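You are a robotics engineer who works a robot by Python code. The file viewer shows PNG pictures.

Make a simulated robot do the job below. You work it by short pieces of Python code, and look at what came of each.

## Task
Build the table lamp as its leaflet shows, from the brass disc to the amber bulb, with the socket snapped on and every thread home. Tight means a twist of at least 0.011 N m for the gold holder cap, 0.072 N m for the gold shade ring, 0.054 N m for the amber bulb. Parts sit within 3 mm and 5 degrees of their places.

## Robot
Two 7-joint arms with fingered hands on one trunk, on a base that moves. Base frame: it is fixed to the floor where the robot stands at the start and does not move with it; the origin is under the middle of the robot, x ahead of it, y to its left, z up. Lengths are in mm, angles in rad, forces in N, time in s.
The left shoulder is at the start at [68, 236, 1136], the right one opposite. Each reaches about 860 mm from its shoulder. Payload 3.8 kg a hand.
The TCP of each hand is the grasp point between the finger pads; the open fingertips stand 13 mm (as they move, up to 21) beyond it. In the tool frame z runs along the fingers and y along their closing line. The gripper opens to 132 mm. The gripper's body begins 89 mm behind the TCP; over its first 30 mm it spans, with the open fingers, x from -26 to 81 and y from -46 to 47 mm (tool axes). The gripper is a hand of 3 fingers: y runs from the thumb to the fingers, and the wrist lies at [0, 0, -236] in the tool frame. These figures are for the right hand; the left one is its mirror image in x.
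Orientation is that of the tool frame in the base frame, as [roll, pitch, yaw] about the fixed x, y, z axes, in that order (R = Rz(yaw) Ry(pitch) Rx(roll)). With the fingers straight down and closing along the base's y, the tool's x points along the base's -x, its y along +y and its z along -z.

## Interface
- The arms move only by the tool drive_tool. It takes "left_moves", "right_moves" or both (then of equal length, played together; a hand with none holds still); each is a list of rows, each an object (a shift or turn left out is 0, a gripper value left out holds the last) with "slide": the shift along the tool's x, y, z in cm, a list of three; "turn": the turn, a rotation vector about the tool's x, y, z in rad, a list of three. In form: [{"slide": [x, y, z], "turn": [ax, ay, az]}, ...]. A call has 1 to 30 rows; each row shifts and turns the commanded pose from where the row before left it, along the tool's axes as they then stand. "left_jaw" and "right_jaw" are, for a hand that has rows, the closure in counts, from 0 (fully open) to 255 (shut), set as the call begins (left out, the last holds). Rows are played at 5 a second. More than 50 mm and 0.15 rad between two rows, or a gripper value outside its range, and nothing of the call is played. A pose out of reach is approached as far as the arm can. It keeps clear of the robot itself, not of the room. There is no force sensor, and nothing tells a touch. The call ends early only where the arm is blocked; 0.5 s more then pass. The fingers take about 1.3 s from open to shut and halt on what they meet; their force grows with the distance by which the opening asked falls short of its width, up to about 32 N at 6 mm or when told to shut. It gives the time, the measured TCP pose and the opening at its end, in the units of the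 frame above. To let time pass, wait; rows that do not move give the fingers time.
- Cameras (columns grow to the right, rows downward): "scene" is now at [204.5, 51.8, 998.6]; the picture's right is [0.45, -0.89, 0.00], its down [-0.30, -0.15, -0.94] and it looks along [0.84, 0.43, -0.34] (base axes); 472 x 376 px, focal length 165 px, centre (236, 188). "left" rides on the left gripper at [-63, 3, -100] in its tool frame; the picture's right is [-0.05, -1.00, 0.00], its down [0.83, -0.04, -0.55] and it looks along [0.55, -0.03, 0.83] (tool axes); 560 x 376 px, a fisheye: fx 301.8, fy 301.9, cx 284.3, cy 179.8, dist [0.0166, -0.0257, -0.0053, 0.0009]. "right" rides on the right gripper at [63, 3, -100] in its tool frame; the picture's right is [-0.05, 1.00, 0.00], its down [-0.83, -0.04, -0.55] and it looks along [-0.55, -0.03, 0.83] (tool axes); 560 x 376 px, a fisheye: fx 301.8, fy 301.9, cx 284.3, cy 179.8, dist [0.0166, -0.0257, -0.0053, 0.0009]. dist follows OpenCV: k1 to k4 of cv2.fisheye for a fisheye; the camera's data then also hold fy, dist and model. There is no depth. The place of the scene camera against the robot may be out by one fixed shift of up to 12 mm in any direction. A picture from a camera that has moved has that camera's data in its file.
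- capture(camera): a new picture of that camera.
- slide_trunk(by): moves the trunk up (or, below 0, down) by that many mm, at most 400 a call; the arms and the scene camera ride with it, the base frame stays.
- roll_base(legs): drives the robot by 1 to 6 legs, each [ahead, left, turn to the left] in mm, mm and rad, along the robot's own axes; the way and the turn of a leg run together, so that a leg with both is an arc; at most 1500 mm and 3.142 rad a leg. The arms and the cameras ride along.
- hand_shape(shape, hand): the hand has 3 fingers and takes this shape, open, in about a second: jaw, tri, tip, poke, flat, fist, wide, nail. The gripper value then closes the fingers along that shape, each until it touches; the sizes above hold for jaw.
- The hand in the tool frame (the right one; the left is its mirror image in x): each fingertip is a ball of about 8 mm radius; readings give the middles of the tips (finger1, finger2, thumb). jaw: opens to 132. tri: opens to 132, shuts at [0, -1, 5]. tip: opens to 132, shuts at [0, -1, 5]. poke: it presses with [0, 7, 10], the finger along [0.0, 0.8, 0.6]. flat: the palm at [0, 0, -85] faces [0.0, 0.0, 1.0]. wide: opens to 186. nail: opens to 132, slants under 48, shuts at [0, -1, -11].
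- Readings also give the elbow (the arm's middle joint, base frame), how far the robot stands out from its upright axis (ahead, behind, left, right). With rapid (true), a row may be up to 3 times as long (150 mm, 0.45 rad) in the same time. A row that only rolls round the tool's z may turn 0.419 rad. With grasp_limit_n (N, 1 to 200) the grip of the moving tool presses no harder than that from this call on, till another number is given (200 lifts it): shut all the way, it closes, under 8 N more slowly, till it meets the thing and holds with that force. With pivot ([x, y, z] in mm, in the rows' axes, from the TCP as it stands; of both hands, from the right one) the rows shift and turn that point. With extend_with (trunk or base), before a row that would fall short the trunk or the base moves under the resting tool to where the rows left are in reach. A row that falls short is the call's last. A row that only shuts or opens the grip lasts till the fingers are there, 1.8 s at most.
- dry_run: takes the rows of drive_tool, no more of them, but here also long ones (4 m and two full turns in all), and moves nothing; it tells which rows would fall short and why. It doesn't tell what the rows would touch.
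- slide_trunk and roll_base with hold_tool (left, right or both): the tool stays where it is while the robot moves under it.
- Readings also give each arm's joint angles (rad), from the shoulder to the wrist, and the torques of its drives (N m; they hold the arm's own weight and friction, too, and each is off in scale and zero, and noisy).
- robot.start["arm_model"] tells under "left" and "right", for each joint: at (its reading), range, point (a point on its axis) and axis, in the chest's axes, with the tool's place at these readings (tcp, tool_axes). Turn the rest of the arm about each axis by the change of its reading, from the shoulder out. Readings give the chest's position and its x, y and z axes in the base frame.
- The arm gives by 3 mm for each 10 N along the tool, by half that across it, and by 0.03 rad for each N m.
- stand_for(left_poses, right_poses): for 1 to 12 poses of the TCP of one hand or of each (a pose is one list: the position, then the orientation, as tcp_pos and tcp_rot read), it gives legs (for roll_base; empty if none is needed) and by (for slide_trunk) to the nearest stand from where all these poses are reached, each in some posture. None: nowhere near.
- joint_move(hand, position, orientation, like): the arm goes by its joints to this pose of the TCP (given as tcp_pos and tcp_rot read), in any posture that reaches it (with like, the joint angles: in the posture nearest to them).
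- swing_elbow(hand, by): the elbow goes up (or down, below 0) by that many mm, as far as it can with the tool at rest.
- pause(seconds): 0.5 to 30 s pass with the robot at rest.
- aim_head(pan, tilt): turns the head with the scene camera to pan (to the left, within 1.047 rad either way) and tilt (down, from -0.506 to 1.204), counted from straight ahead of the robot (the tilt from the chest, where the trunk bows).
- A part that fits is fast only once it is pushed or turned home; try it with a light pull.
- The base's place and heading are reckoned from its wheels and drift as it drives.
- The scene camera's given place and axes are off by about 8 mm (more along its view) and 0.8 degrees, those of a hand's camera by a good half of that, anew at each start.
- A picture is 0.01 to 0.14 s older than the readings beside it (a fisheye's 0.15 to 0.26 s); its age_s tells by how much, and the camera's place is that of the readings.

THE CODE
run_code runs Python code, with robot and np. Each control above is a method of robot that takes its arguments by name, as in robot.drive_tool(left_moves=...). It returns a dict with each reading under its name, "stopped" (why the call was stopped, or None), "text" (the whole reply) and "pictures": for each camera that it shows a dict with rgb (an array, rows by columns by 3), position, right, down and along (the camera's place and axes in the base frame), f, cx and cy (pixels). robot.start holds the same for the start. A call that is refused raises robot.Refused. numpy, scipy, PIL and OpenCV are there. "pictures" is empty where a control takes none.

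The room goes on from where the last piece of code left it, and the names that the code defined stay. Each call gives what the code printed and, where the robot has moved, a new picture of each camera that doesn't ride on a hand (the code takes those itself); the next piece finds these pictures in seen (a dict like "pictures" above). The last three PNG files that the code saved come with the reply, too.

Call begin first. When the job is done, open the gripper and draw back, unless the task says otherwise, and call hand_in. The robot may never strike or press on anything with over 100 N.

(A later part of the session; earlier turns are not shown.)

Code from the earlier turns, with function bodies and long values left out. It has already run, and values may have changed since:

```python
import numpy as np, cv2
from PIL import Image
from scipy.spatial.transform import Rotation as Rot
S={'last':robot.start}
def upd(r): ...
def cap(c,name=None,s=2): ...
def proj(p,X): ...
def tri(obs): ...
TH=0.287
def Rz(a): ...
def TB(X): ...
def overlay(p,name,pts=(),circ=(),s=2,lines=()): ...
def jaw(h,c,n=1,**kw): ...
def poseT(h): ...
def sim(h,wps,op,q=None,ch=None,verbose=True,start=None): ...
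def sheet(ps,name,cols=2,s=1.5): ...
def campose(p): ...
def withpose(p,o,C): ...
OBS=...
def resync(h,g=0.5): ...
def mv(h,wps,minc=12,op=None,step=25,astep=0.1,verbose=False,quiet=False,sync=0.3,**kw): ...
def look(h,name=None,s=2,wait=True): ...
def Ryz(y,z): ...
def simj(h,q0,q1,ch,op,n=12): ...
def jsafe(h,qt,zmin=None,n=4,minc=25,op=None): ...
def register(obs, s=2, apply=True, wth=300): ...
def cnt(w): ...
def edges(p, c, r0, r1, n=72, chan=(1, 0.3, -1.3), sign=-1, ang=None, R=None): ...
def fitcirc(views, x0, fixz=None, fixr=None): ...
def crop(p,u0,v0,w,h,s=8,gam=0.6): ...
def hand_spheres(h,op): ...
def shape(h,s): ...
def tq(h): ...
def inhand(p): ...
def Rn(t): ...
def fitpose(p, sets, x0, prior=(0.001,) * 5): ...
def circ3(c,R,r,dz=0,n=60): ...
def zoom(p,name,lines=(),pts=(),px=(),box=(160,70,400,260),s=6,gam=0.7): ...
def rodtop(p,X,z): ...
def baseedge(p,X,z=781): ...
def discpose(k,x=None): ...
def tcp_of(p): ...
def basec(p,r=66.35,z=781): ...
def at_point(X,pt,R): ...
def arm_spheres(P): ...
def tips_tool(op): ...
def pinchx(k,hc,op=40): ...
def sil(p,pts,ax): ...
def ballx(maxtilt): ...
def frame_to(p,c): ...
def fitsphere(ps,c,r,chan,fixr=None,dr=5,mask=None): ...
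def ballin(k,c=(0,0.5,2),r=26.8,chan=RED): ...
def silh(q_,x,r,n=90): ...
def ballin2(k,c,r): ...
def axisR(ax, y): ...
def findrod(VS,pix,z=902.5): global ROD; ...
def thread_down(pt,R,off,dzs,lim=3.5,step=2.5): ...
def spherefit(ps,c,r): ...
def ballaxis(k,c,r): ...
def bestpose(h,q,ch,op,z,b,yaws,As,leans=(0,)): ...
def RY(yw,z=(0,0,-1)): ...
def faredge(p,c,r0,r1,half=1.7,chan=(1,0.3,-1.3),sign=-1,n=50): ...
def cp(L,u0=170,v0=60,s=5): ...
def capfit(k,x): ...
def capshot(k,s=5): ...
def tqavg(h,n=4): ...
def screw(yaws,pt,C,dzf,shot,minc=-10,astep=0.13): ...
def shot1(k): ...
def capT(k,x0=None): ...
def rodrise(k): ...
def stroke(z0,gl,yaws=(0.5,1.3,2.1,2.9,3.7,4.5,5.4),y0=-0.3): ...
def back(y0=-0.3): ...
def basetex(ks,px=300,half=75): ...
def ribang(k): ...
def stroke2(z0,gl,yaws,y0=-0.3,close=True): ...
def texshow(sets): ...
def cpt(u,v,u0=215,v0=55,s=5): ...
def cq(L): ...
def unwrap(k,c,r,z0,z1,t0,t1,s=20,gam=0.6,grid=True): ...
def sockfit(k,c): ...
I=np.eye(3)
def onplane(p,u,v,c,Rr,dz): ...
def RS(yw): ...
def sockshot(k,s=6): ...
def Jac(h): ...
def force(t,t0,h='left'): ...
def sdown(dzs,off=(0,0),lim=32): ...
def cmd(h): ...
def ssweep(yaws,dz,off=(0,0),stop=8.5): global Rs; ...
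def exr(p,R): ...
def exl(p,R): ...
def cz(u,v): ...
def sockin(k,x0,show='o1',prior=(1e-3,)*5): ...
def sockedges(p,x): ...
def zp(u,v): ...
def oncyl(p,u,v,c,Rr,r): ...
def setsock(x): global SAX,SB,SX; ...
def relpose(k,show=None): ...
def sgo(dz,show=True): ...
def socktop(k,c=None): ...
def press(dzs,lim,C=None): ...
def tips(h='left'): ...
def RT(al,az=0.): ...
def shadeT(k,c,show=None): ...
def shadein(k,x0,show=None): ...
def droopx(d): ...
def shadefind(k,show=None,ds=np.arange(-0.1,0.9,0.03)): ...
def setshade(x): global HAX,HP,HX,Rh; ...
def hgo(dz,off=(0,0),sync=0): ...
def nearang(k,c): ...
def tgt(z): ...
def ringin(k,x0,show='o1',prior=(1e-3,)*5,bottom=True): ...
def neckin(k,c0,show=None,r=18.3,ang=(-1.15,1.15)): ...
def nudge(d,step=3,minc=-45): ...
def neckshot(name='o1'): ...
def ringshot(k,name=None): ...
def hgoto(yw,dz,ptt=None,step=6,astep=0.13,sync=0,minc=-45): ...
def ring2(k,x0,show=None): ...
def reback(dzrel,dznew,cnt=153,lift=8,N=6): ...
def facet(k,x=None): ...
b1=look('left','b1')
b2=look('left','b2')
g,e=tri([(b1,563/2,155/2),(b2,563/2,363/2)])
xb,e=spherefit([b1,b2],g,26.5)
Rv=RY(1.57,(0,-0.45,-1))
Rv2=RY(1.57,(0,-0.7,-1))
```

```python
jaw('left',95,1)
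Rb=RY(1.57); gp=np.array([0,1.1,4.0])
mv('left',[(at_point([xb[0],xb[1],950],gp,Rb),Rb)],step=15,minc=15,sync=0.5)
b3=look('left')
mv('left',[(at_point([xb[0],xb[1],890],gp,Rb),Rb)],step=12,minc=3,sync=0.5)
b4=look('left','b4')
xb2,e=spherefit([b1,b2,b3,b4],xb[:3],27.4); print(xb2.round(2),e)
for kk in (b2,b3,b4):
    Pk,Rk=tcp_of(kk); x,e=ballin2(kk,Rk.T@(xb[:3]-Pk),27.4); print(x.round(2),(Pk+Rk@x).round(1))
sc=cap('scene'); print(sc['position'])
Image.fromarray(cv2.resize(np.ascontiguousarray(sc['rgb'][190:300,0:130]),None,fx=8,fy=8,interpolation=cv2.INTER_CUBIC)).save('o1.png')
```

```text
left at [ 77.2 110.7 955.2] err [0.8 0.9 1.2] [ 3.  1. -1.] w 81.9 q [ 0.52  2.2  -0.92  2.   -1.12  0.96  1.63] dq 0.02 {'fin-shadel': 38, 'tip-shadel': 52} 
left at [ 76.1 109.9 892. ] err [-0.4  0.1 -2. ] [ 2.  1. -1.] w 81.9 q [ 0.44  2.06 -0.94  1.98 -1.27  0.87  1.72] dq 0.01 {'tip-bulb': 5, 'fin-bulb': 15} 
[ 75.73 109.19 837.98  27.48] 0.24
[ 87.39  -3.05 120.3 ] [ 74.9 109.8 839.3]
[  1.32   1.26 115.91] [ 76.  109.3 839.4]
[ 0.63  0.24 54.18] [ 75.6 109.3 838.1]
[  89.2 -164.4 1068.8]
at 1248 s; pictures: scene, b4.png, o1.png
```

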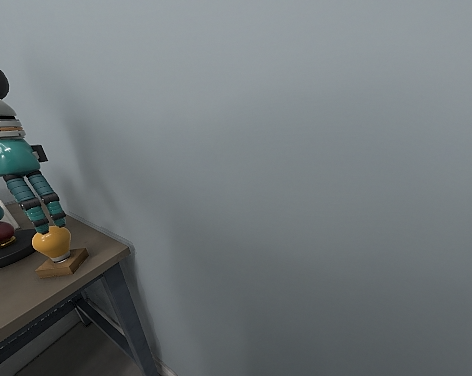

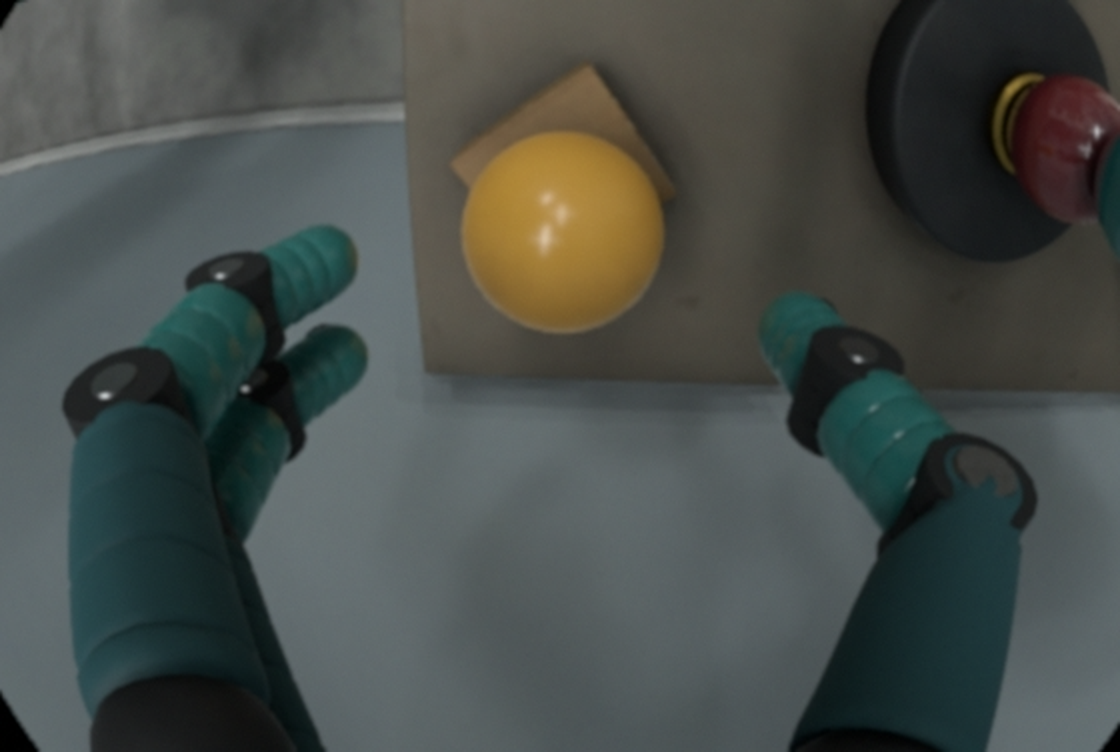

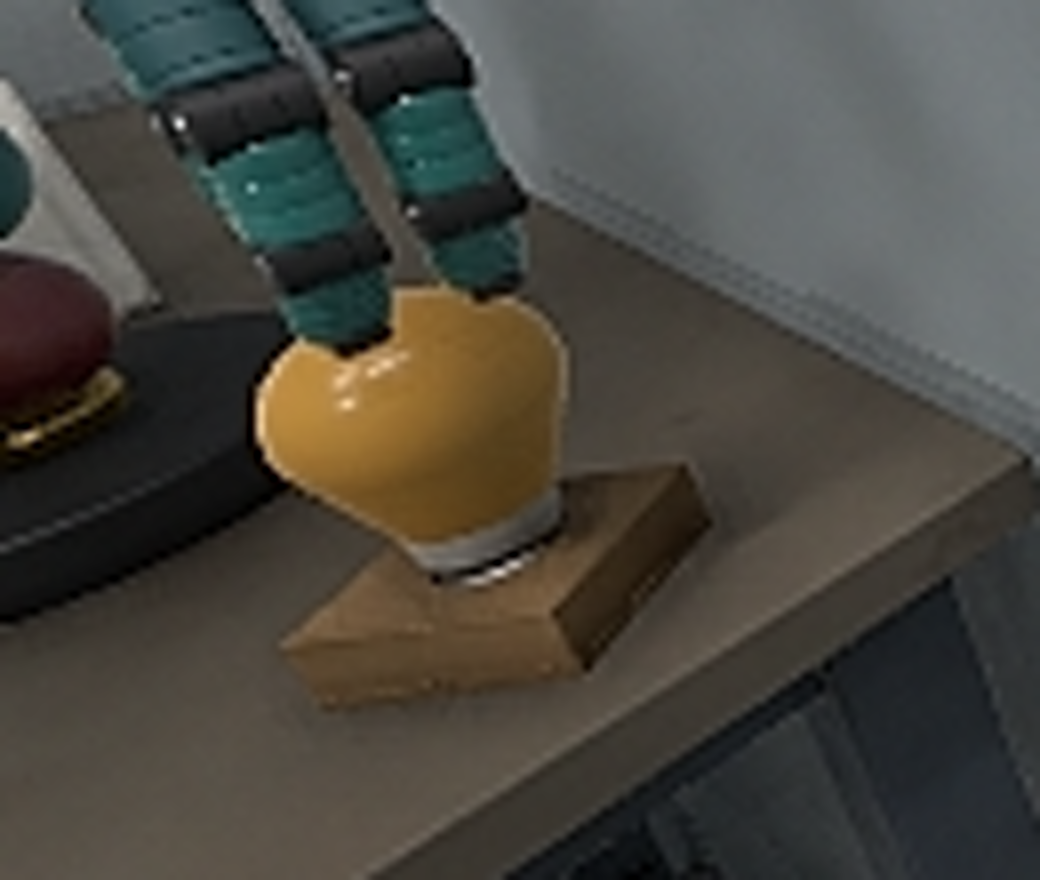

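```python
zoom(b2,'o1',box=(225,95,335,220),s=8,gam=0.8); zoom(b4,'o2',box=(210,20,350,170),s=7,gam=0.8)
P1=tri([(b2,486.5/2,293/2),(b4,451/2,165/2),(b1,500/2,128/2)]); P2=tri([(b2,580/2,221/2),(b4,590/2,64/2),(b1,578/2,70/2)]); P3=tri([(b2,641/2,314/2),(b4,675/2,194/2),(b1,627/2,146/2)])
print(P1,P2,P3,(P1[0]+P3[0])/2)
```

```text
(array([ 35.123, 111.778, 779.707]), [0.4, 0.3, 0.6]) (array([ 82.711, 148.808, 766.377]), [1.0, 0.9, 0.6]) (array([116.15 , 104.565, 782.373]), [0.0, 0.4, 0.4]) [ 75.637 108.172 781.04 ]
at 1248 s; pictures: o1.png, o2.png
```

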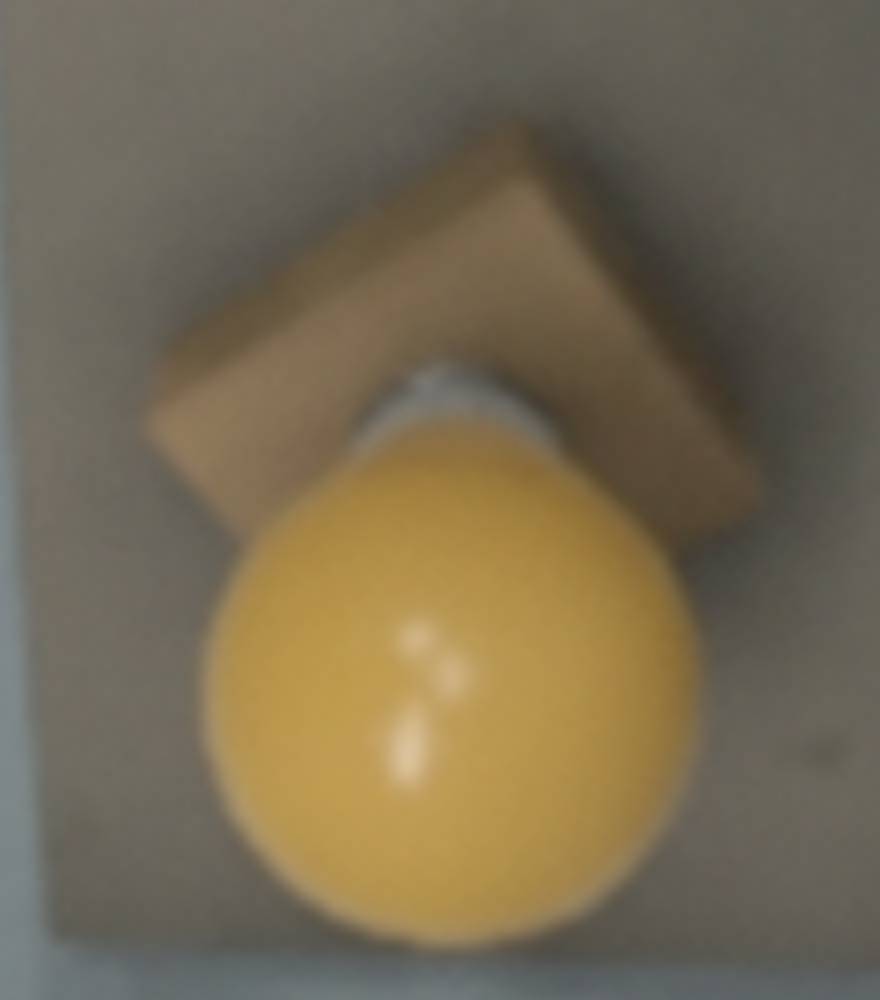

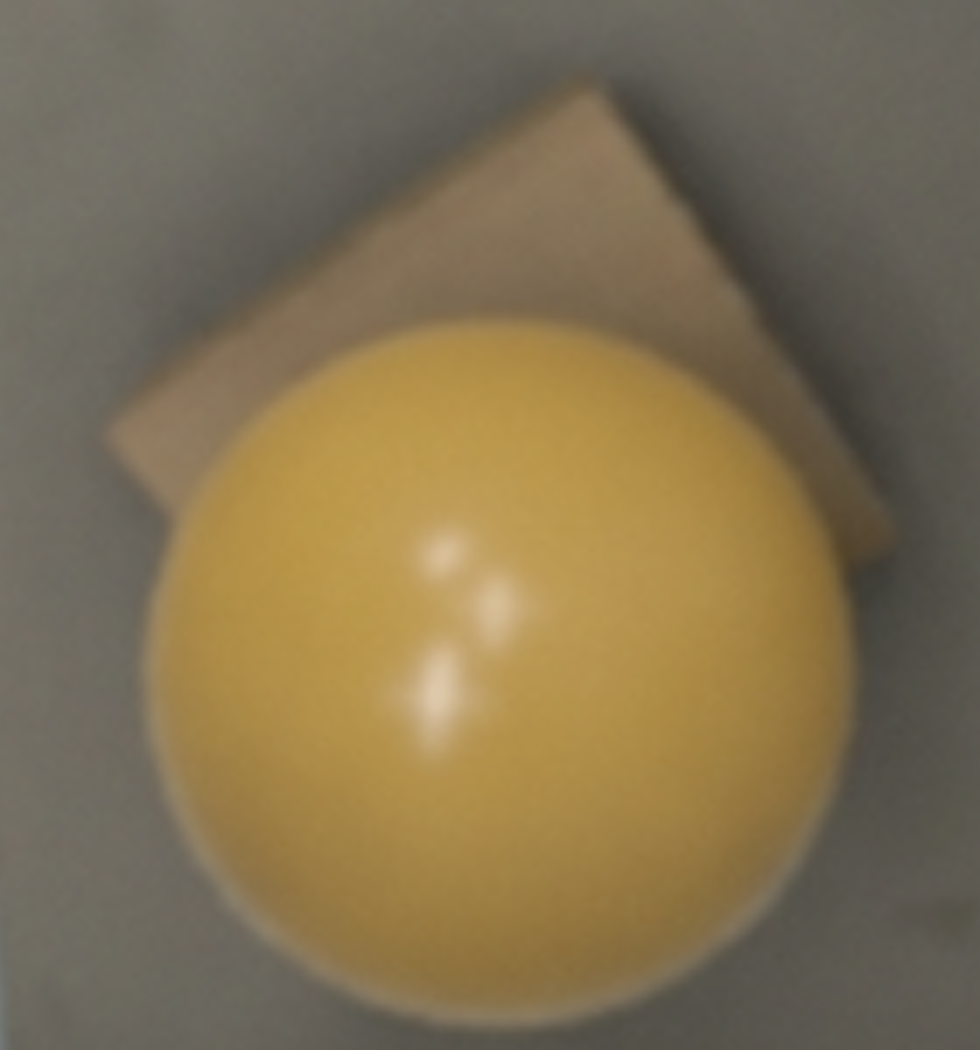

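```python
gb=np.array([75.6,109.3,838.5]); gp=np.array([0,1.1,3.5])
mv('left',[(at_point(gb+[0,0,15],gp,Rb),Rb)],step=8,minc=-15,sync=0.5)
mv('left',[(at_point(gb,gp,Rb),Rb)],step=5,minc=-15,sync=0.3)
k=look('left','k1'); x,e=ballin2(k,gp,27.45); Pk,Rk=tcp_of(k); print(x.round(2),(Pk+Rk@x).round(1))
zoom(inhand(k),'o1',px=e[:,:2],box=(170,40,400,260),s=4,gam=0.8)
```

```text
left at [ 77.3 107.  857.6] err [ 0.6 -2.3  0.6] [-6. -4.  1.] w 81.9 q [ 0.41  1.98 -0.95  1.96 -1.37  0.83  1.77] dq 0.01 {'tip-bulb': -10, 'fin-bulb': -8} 
left at [ 75.4 107.8 842.7] err [-1.3 -1.5  0.7] [-6. -4.  1.] w 81.9 q [ 0.39  1.95 -0.96  1.95 -1.41  0.81  1.79] dq 0.01 {'tip-bulb': -10, 'fin-bulb': -8} 
[0.35 0.91 5.59] [ 74.6 107.9 837.1]
at 1251 s; pictures: scene, k1.png, o1.png
```

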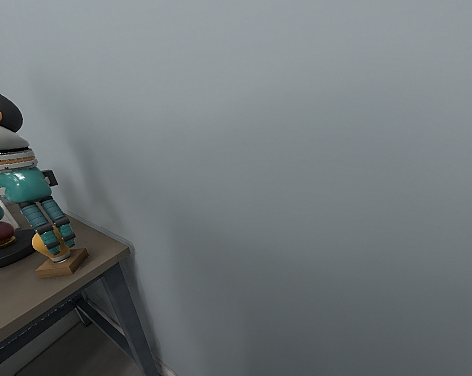

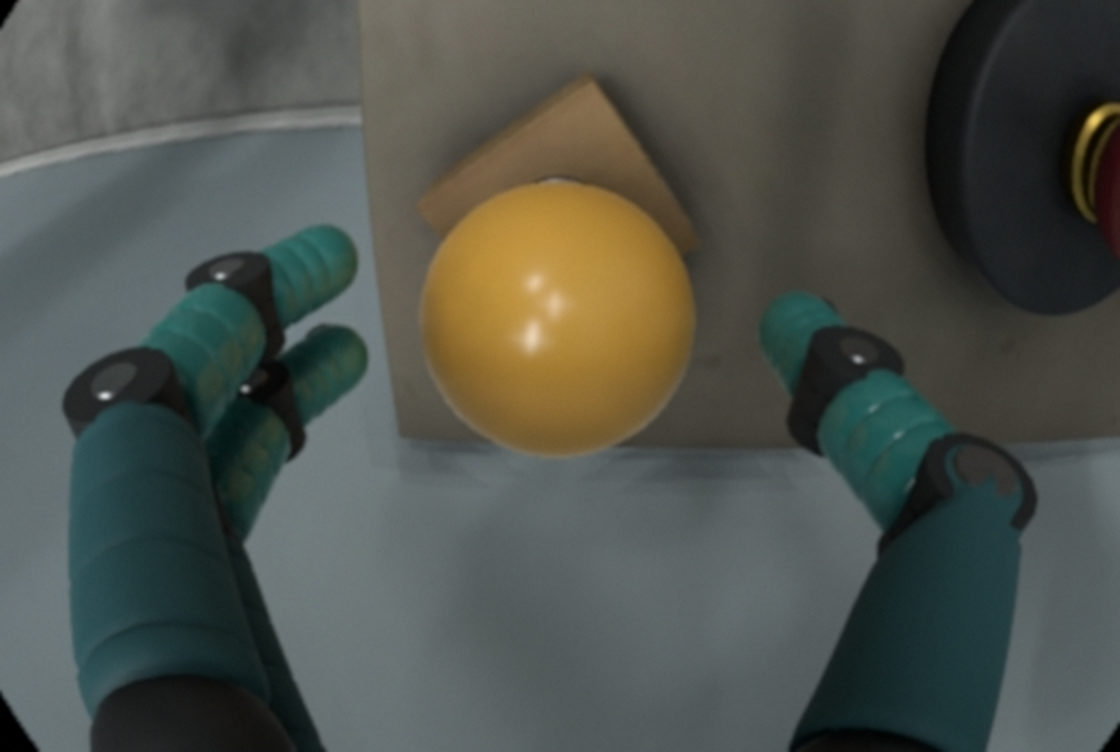

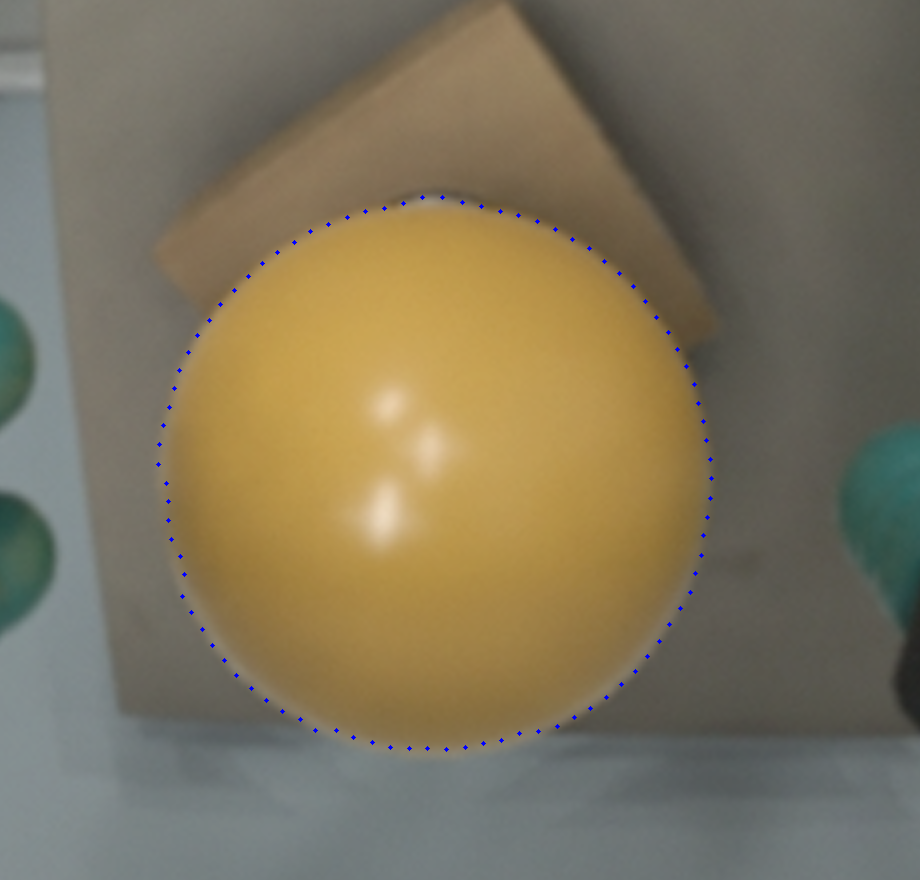

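```python
nudge([0.0,0,2.2],minc=-15)
jaw('left',130,1)
k=look('left'); x,e=ballin2(k,gp,27.45); print(x.round(2),S['last']['left_grip_width'])
jaw('left',255,2,grasp_limit_n=6); print(S['last']['left_grip_width'],tips())
k=look('left','k1'); kg=k; x,e=ballin2(k,gp,27.45); print(x.round(2))
zoom(inhand(k),'o1',px=e[:,:2],box=(170,40,400,260),s=4,gam=0.8)
```

```text
[0.74 0.65 4.31] 64.0
46.4 {'left_fingertips': [[-11.8, 30.5, 5.6], [11.4, 32.4, 4.8], [0.0, -31.1, 3.5]]}
[0.72 1.13 3.76]
at 1256 s; pictures: scene, k1.png, o1.png
```

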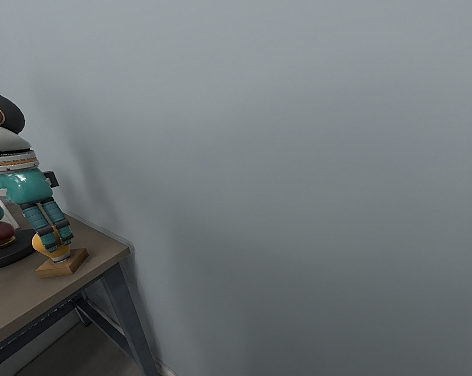

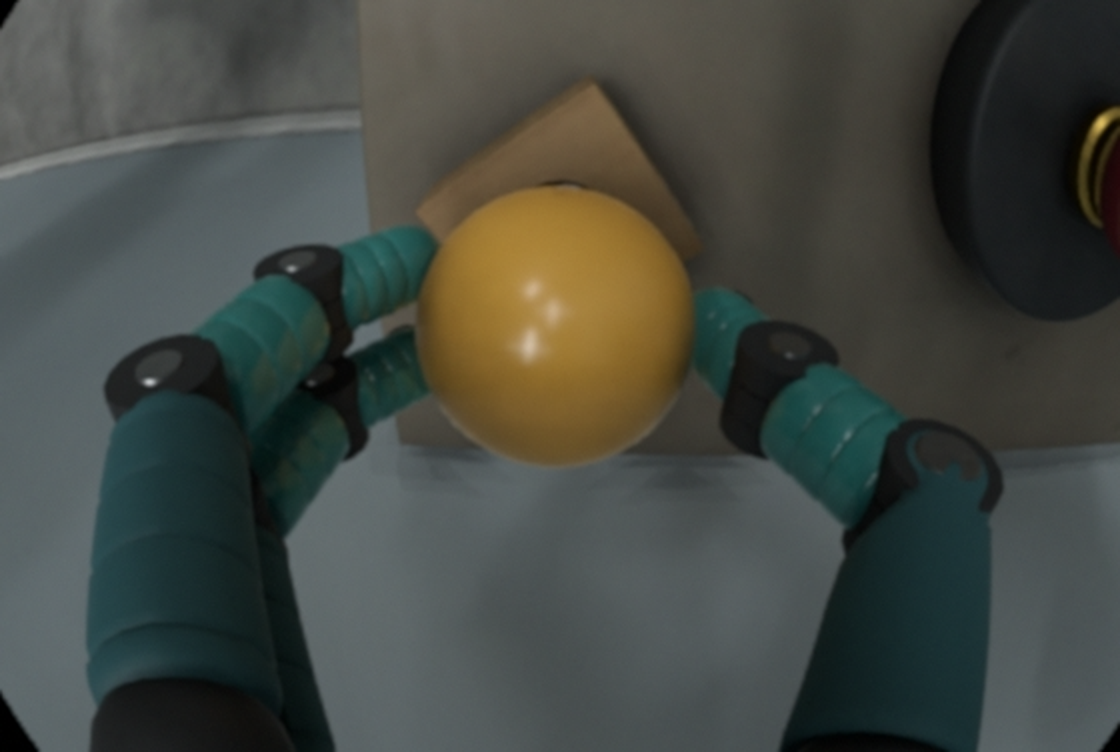

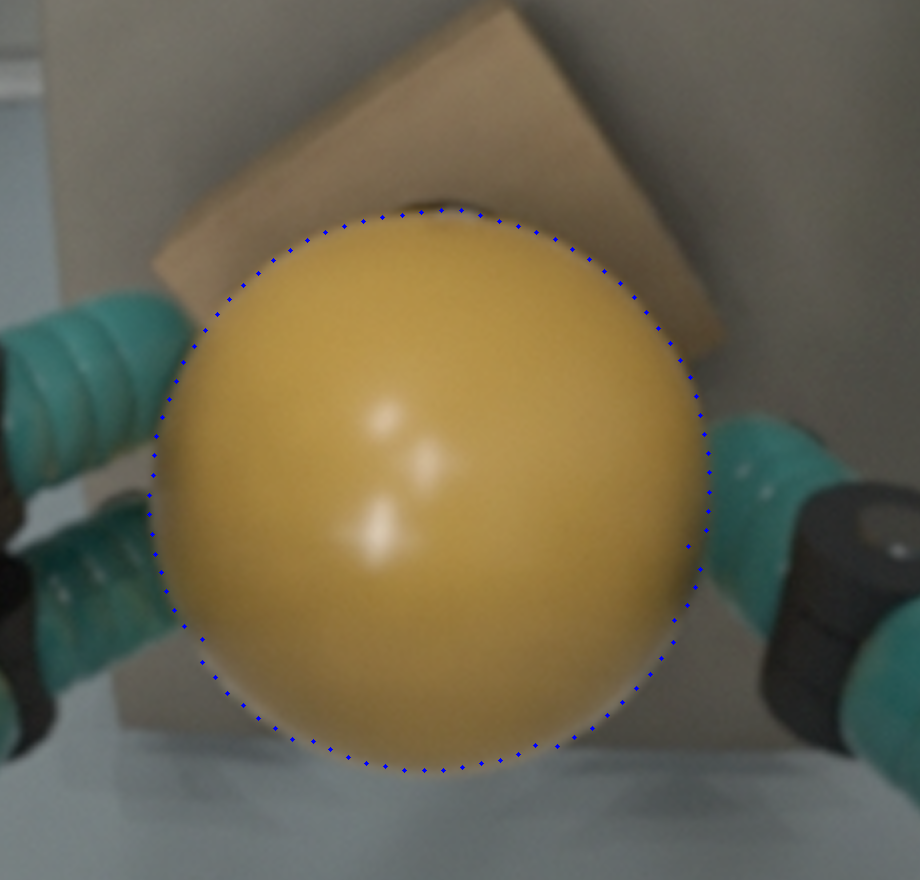

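```python
resync('left',0.5)
p0,R0=cmd('left'); Rg=poseT('left')[1]; print((1000*Rot.from_matrix(Rg@Rb.T).as_rotvec()).round())
ims=[]
for dz in (5,14,30):
    mv('left',[(p0+[0,0,dz],R0)],step=2.5,minc=-15,sync=0)
    k=look('left'); x,e=ballin2(k,gp,27.45); print(x.round(2)); ims.append(k['rgb'][20:250,170:400])
sheet(ims,'o1',3,2.2)
sc=cap('scene'); Image.fromarray(cv2.resize(np.ascontiguousarray(sc['rgb'][170:300,0:130]),None,fx=7,fy=7,interpolation=cv2.INTER_CUBIC)).save('o2.png')
```

```text
[ 1.  2. -2.]
NOT MOVED ok True worst -28.0
 -> [ 76. 109. 845.] err 0.0 q [ 0.4   1.95 -0.95  1.94 -1.4   0.82  1.78] lim 0.57 elb [  95.  332. 1281.] {'tip-bulb': -28, 'fin-bulb': -24, 'body-bulb': 58, 'body-shadel': 61}
Traceback (most recent call last):
  File "code259", line 5, in <module>
    mv('left',[(p0+[0,0,dz],R0)],step=2.5,minc=-15,sync=0)
    ~~^^^^^^^^^^^^^^^^^^^^^^^^^^^^^^^^^^^^^^^^^^^^^^^^^^^^
  File "code48", line 39, in mv
    raise RuntimeError('unsafe')
RuntimeError: unsafe
at 1256 s; pictures: none, as the robot has not moved
```

```python
print(OBS['cyl']); OBS['cyl'].pop('bulb')
ims=[]
for dz in (5,14,30):
    mv('left',[(p0+[0,0,dz],R0)],step=2.5,minc=10,sync=0)
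    k=look('left'); x,e=ballin2(k,gp,27.45); print(x.round(2)); ims.append(k['rgb'][20:250,170:400])
sheet(ims,'o1',3,2.2)
sc=cap('scene'); Image.fromarray(cv2.resize(np.ascontiguousarray(sc['rgb'][170:300,0:130]),None,fx=7,fy=7,interpolation=cv2.INTER_CUBIC)).save('o2.png')
```

```text
{'lbase': (259.5, 158, 66, 757.0, 781), 'rod': (259, 158.3, 6, 760.0, 905), 'bulb': (70, 100, 45, 757.0, 875), 'cage': (308, 382, 45, 757.0, 925), 'wb': (508, 1075, 26, 760.0, 890), 'wbs': (510, 1074, 48, 760.0, 787), 'green': (564, 929, 62, 760.0, 835), 'lug': (569, 994, 18, 760.0, 805), 'b3': (401, 1097, 28, 760.0, 875), 'b2': (335, 1097, 28, 760.0, 875), 'b1': (270, 1097, 28, 760.0, 875), 'dome': (232, 1188, 48, 760.0, 910), 'tray': (575, 1245, 100, 760.0, 800), 'red': (259, 158.3, 28, 790, 897), 'sockl': (259, 158.3, 25, 890, 956), 'clamp': (125, 1030, 55, 760.0, 805), 'gs1': (243, 952, 22, 760.0, 815), 'shadel': (259, 158.3, 82, 945, 990)}
left at [ 75.8 109.6 843.8] err [-0.4  0.2 -0.9] [2. 2. 1.] w 46.3 q [ 0.4   1.95 -0.95  1.94 -1.4   0.83  1.78] dq 0.01 {'fin-shadel': 61, 'box-wallR': 61} 
[0.69 1.12 3.85]
left at [ 77.6 108.4 855.2] err [ 1.4 -1.1  1.5] [2. 1. 2.] w 46.3 q [ 0.4   1.97 -0.95  1.95 -1.37  0.83  1.77] dq 0.01 {'fin-shadel': 56, 'body-shadel': 60} 
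[0.73 1.14 3.96]
left at [ 75.9 110.5 872.1] err [-0.4  1.   2.4] [ 1.  0. -1.] w 46.3 q [ 0.41  2.02 -0.94  1.97 -1.32  0.84  1.75] dq 0.01 {'fin-shadel': 48, 'body-shadel': 61} 
[0.73 1.13 4.01]
at 1261 s; pictures: scene, o1.png, o2.png
```

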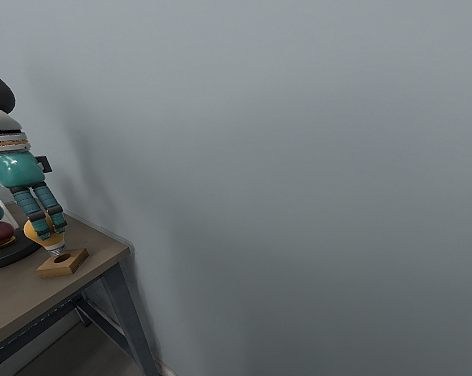

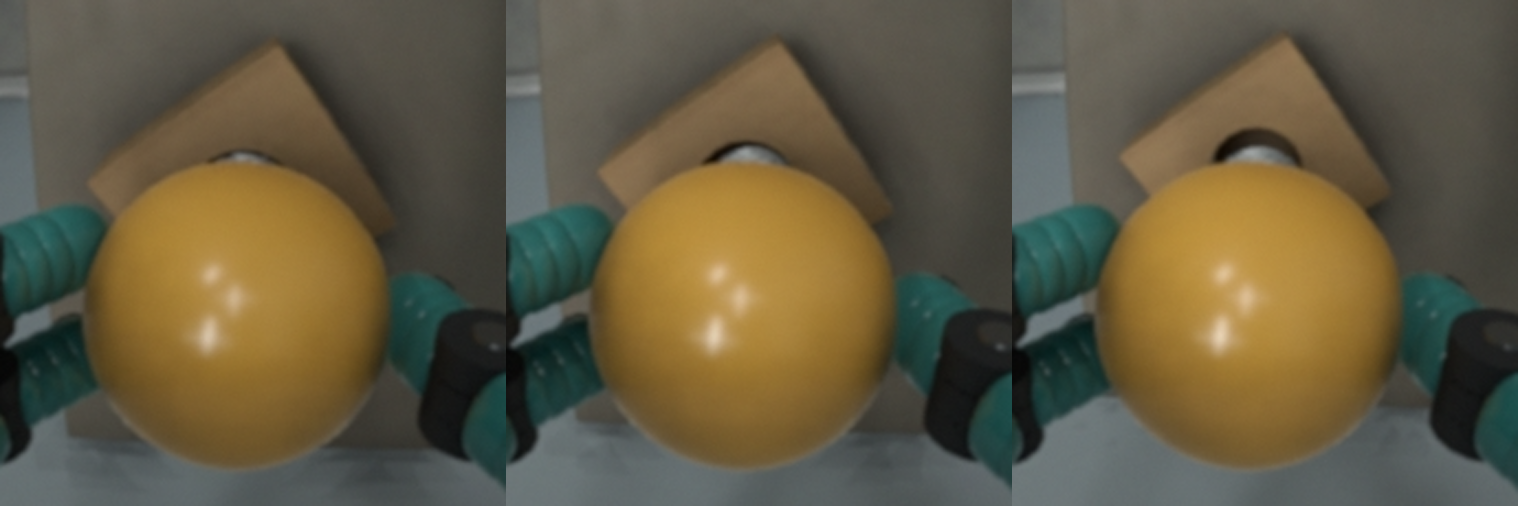

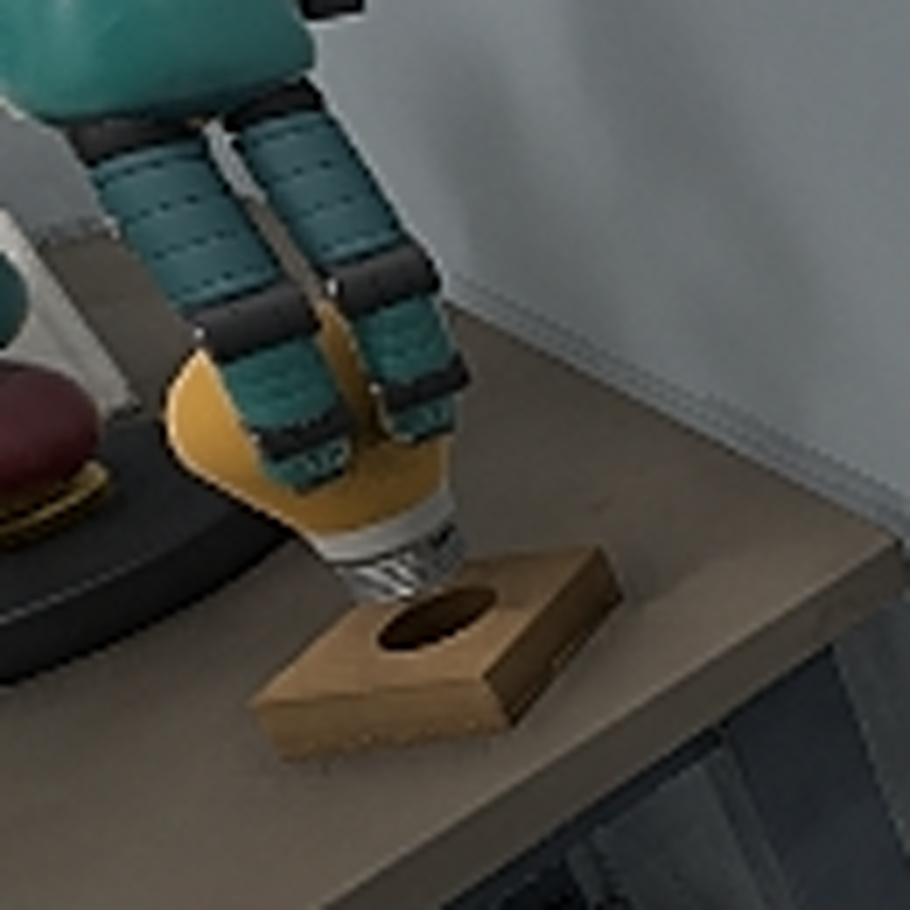

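```python
k30=k
mv('left',[(p0+[0,0,90],R0)],step=8,minc=10,sync=0.5)
k90=look('left'); xg,e=ballin2(k90,gp,27.45); print(xg.round(2))
p=inhand(k90)
zoom(p,'o1',lines=[circ3(xg+[0,0,70],I,13.2),circ3(xg+[0,0,77],I,5),circ3(xg+[0,0,50],I,16)],box=(235,65,325,125),s=12,gam=0.7)
zoom(inhand(k30),'o2',lines=[circ3(xg+[0,0,70],I,13.2)],box=(235,65,325,125),s=12,gam=0.7)
sc=cap('scene'); Image.fromarray(cv2.resize(np.ascontiguousarray(sc['rgb'][130:260,0:130]),None,fx=7,fy=7,interpolation=cv2.INTER_CUBIC)).save('o3.png')
```

```text
left at [ 77.  111.2 931.3] err [0.7 1.7 1.6] [ 1.  2. -1.] w 46.3 q [ 0.55  2.15 -0.97  2.   -1.18  0.93  1.66] dq 0.08 {'fin-shadel': 43, 'box-wallR': 61} 
[0.78 1.13 4.09]
at 1263 s; pictures: scene, o1.png, o2.png, o3.png
```

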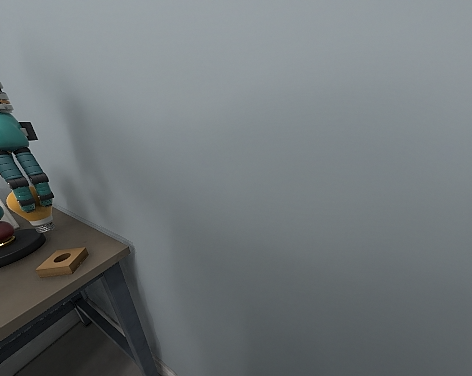

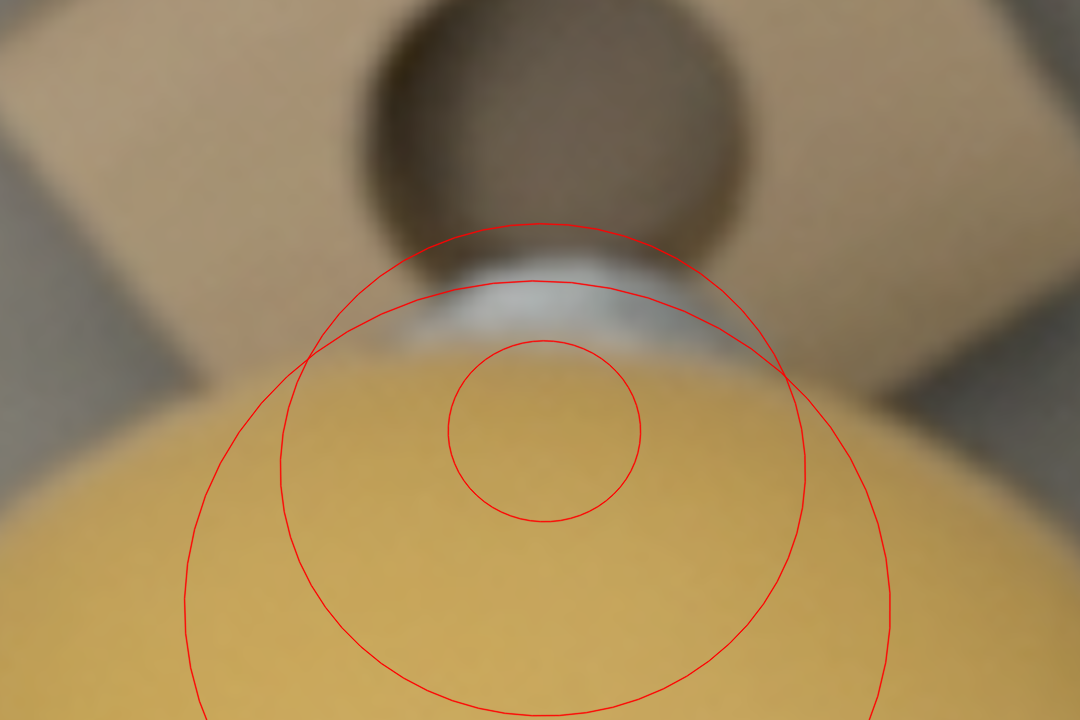

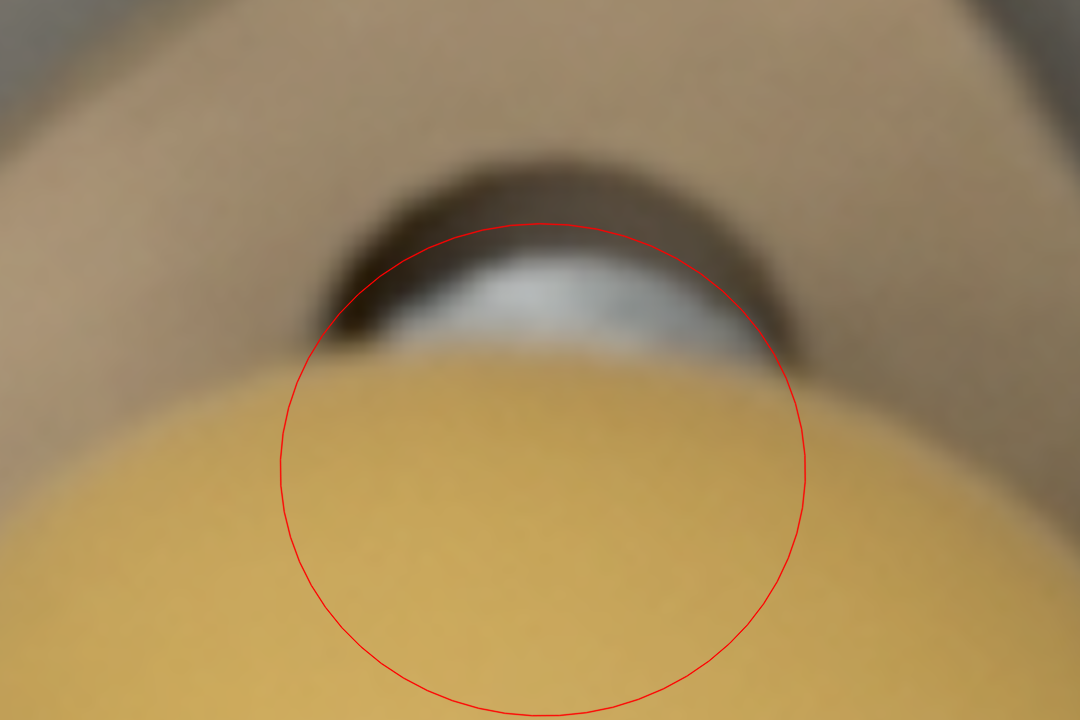

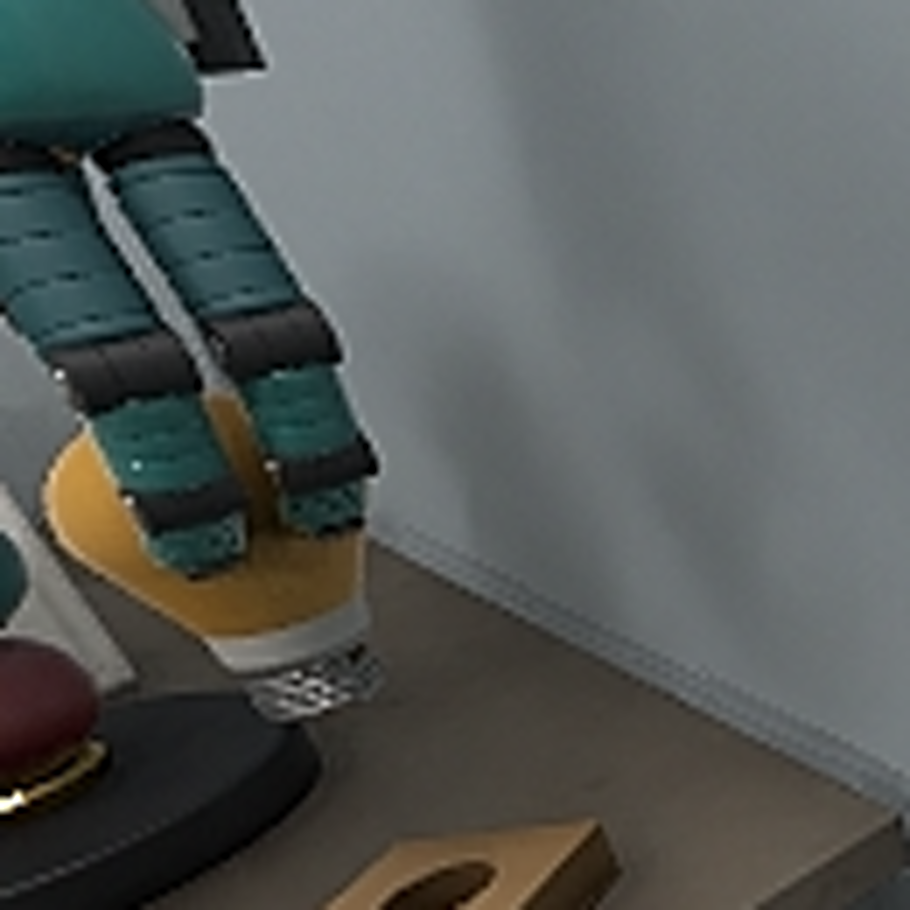

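```python
scT=look('scene') if False else None
```

```text
at 1263 s; pictures: none, as the robot has not moved
```

```python
def sceneT():
    p=cap('scene'); o,Cc=campose(p); return withpose(p,TB(o),Rz(-TH)@Cc)
s0=sceneT(); print(s0['position'],proj(s0,[[70,100,1050],[70,100,980],[259,158,1000]]))
mv('left',[(np.array([70,105,1070.]),Rb)],step=12,minc=10,sync=0.5)
SV=[]
for yw in (1.57,0.45,3.55):
    y0=1.57 if not SV else SV[-1][0]
    mv('left',[(np.array([70,105,1070.]),RY(t)) for t in np.linspace(y0,yw,4)[1:]],step=12,minc=10,sync=0.5)
    upd(robot.pause(seconds=0.5)); SV.append((yw,sceneT(),poseT('left')))
ims=[]
for yw,s,(P,Rm) in SV:
    u,v=proj(s,P+Rm@(xg+[0,0,20]))[0].round().astype(int); u=max(u,45)
    overlay(s,'tmp',lines=[circ3(P+Rm@xg,Rm,27.4),circ3(P+Rm@xg,Rm,13.2,70)],s=8); im=np.array(Image.open('tmp.png'))[(v-45)*8:(v+45)*8,(u-45)*8:(u+35)*8]; ims.append(im)
Image.fromarray(np.hstack(ims)).save('o1.png')
```

```text
[-404.165  176.988 1067.2  ] [[ -2.723 129.52 ]
 [ 19.342 170.964]
 [-65.41  155.795]]
left at [  68.   105.9 1069.5] err [-2.   0.9 -0.5] [ 1.  3. -2.] w 46.0 q [ 0.67  2.35 -0.8   1.94 -0.93  1.24  1.55] dq 0.02 {'box-wallR': 56, 'wrist-wallR': 68} 
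left at [  69.9  105.8 1070. ] err [-0.1  0.8  0. ] [1. 3. 1.] w 46.0 q [ 0.66  2.35 -0.8   1.93 -0.93  1.25  1.54] dq 0.01 {'box-wallR': 56, 'wrist-wallR': 68} 
left at [  70.6  102.4 1068.6] err [ 0.6 -2.6 -1.4] [-5.  1.  0.] w 46.0 q [ 0.49  2.41 -0.72  1.92 -0.84  1.16  2.6 ] dq 0.07 {'fin-wallR': 38, 'body-wallR': 60} 
left at [  68.5  106.2 1070. ] err [-1.5  1.2  0. ] [-2.  4.  6.] w 46.0 q [ 1.    2.24 -1.    1.95 -1.08  1.38 -0.34] dq 0.02 {'fin-wallR': 45, 'body-wallR': 62}
at 1278 s; pictures: scene, o1.png
```

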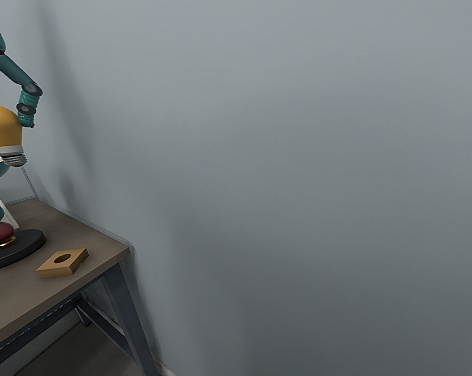

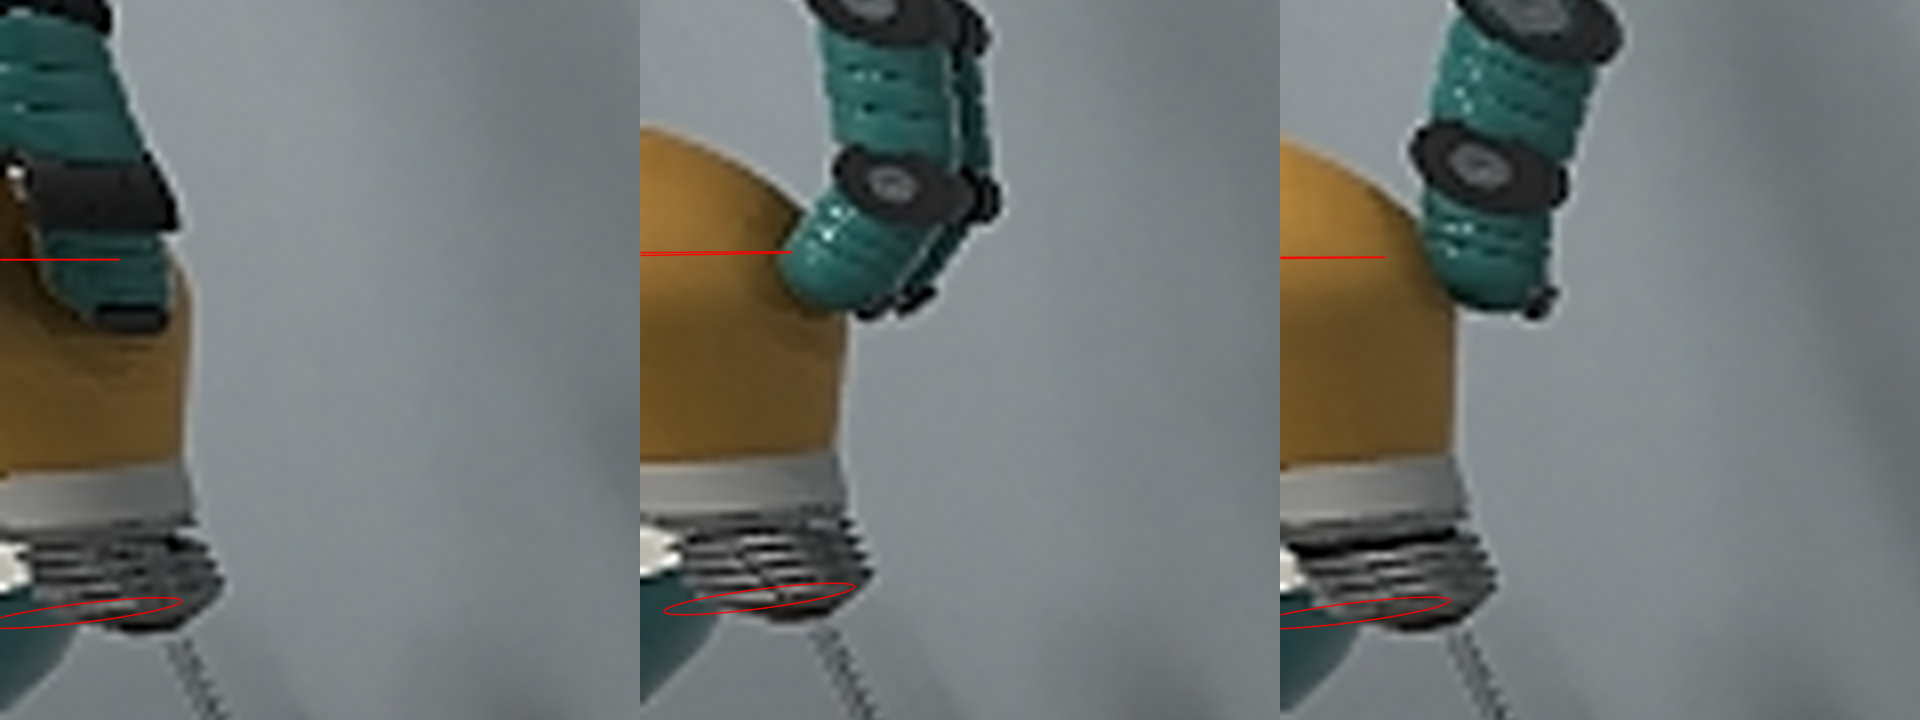

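```python
axb=np.array([0.008,-0.017,1.]); axb/=np.linalg.norm(axb)
def RYb(yw): return axisR(axb,[-np.sin(yw),-np.cos(yw),0])
print(RYb(1.0)@axb)
mv('left',[(np.array([70,105,1070.]),RY(t)) for t in (2.9,2.2)]+[(np.array([75,110,1110.]),RY(1.57))],step=12,minc=10,sync=0.5)
mv('left',[(np.array([259.5,157.2,1110.]),RYb(1.57))],step=15,minc=10,sync=0.5)
k=look('left','k1'); x,e=ballin2(k,gp,27.45); print(x.round(2))
zoom(inhand(k),'o1',lines=[circ3(xg+65*axb,I,13.2)],box=(235,35,325,125),s=10,gam=0.7)
```

```text
[-0.  0. -1.]
left at [  73.8  110.6 1110.3] err [-1.2  0.6  0.3] [ 2. -7.  4.] w 46.0 q [ 0.73  2.36 -0.77  1.88 -0.92  1.37  1.53] dq 0.03 {'box-wallR': 63, 'wrist-wallR': 75} 
left at [ 259.8  159.1 1110.9] err [0.3 1.9 0.9] [-1. -2.  1.] w 45.9 q [ 0.75  2.22 -1.05  1.22 -0.92  1.52  0.93] dq 0.01 {'tip-shadel': 108, 'box-wallR': 110} 
[1.13 1.07 4.14]
at 1287 s; pictures: scene, k1.png, o1.png
```

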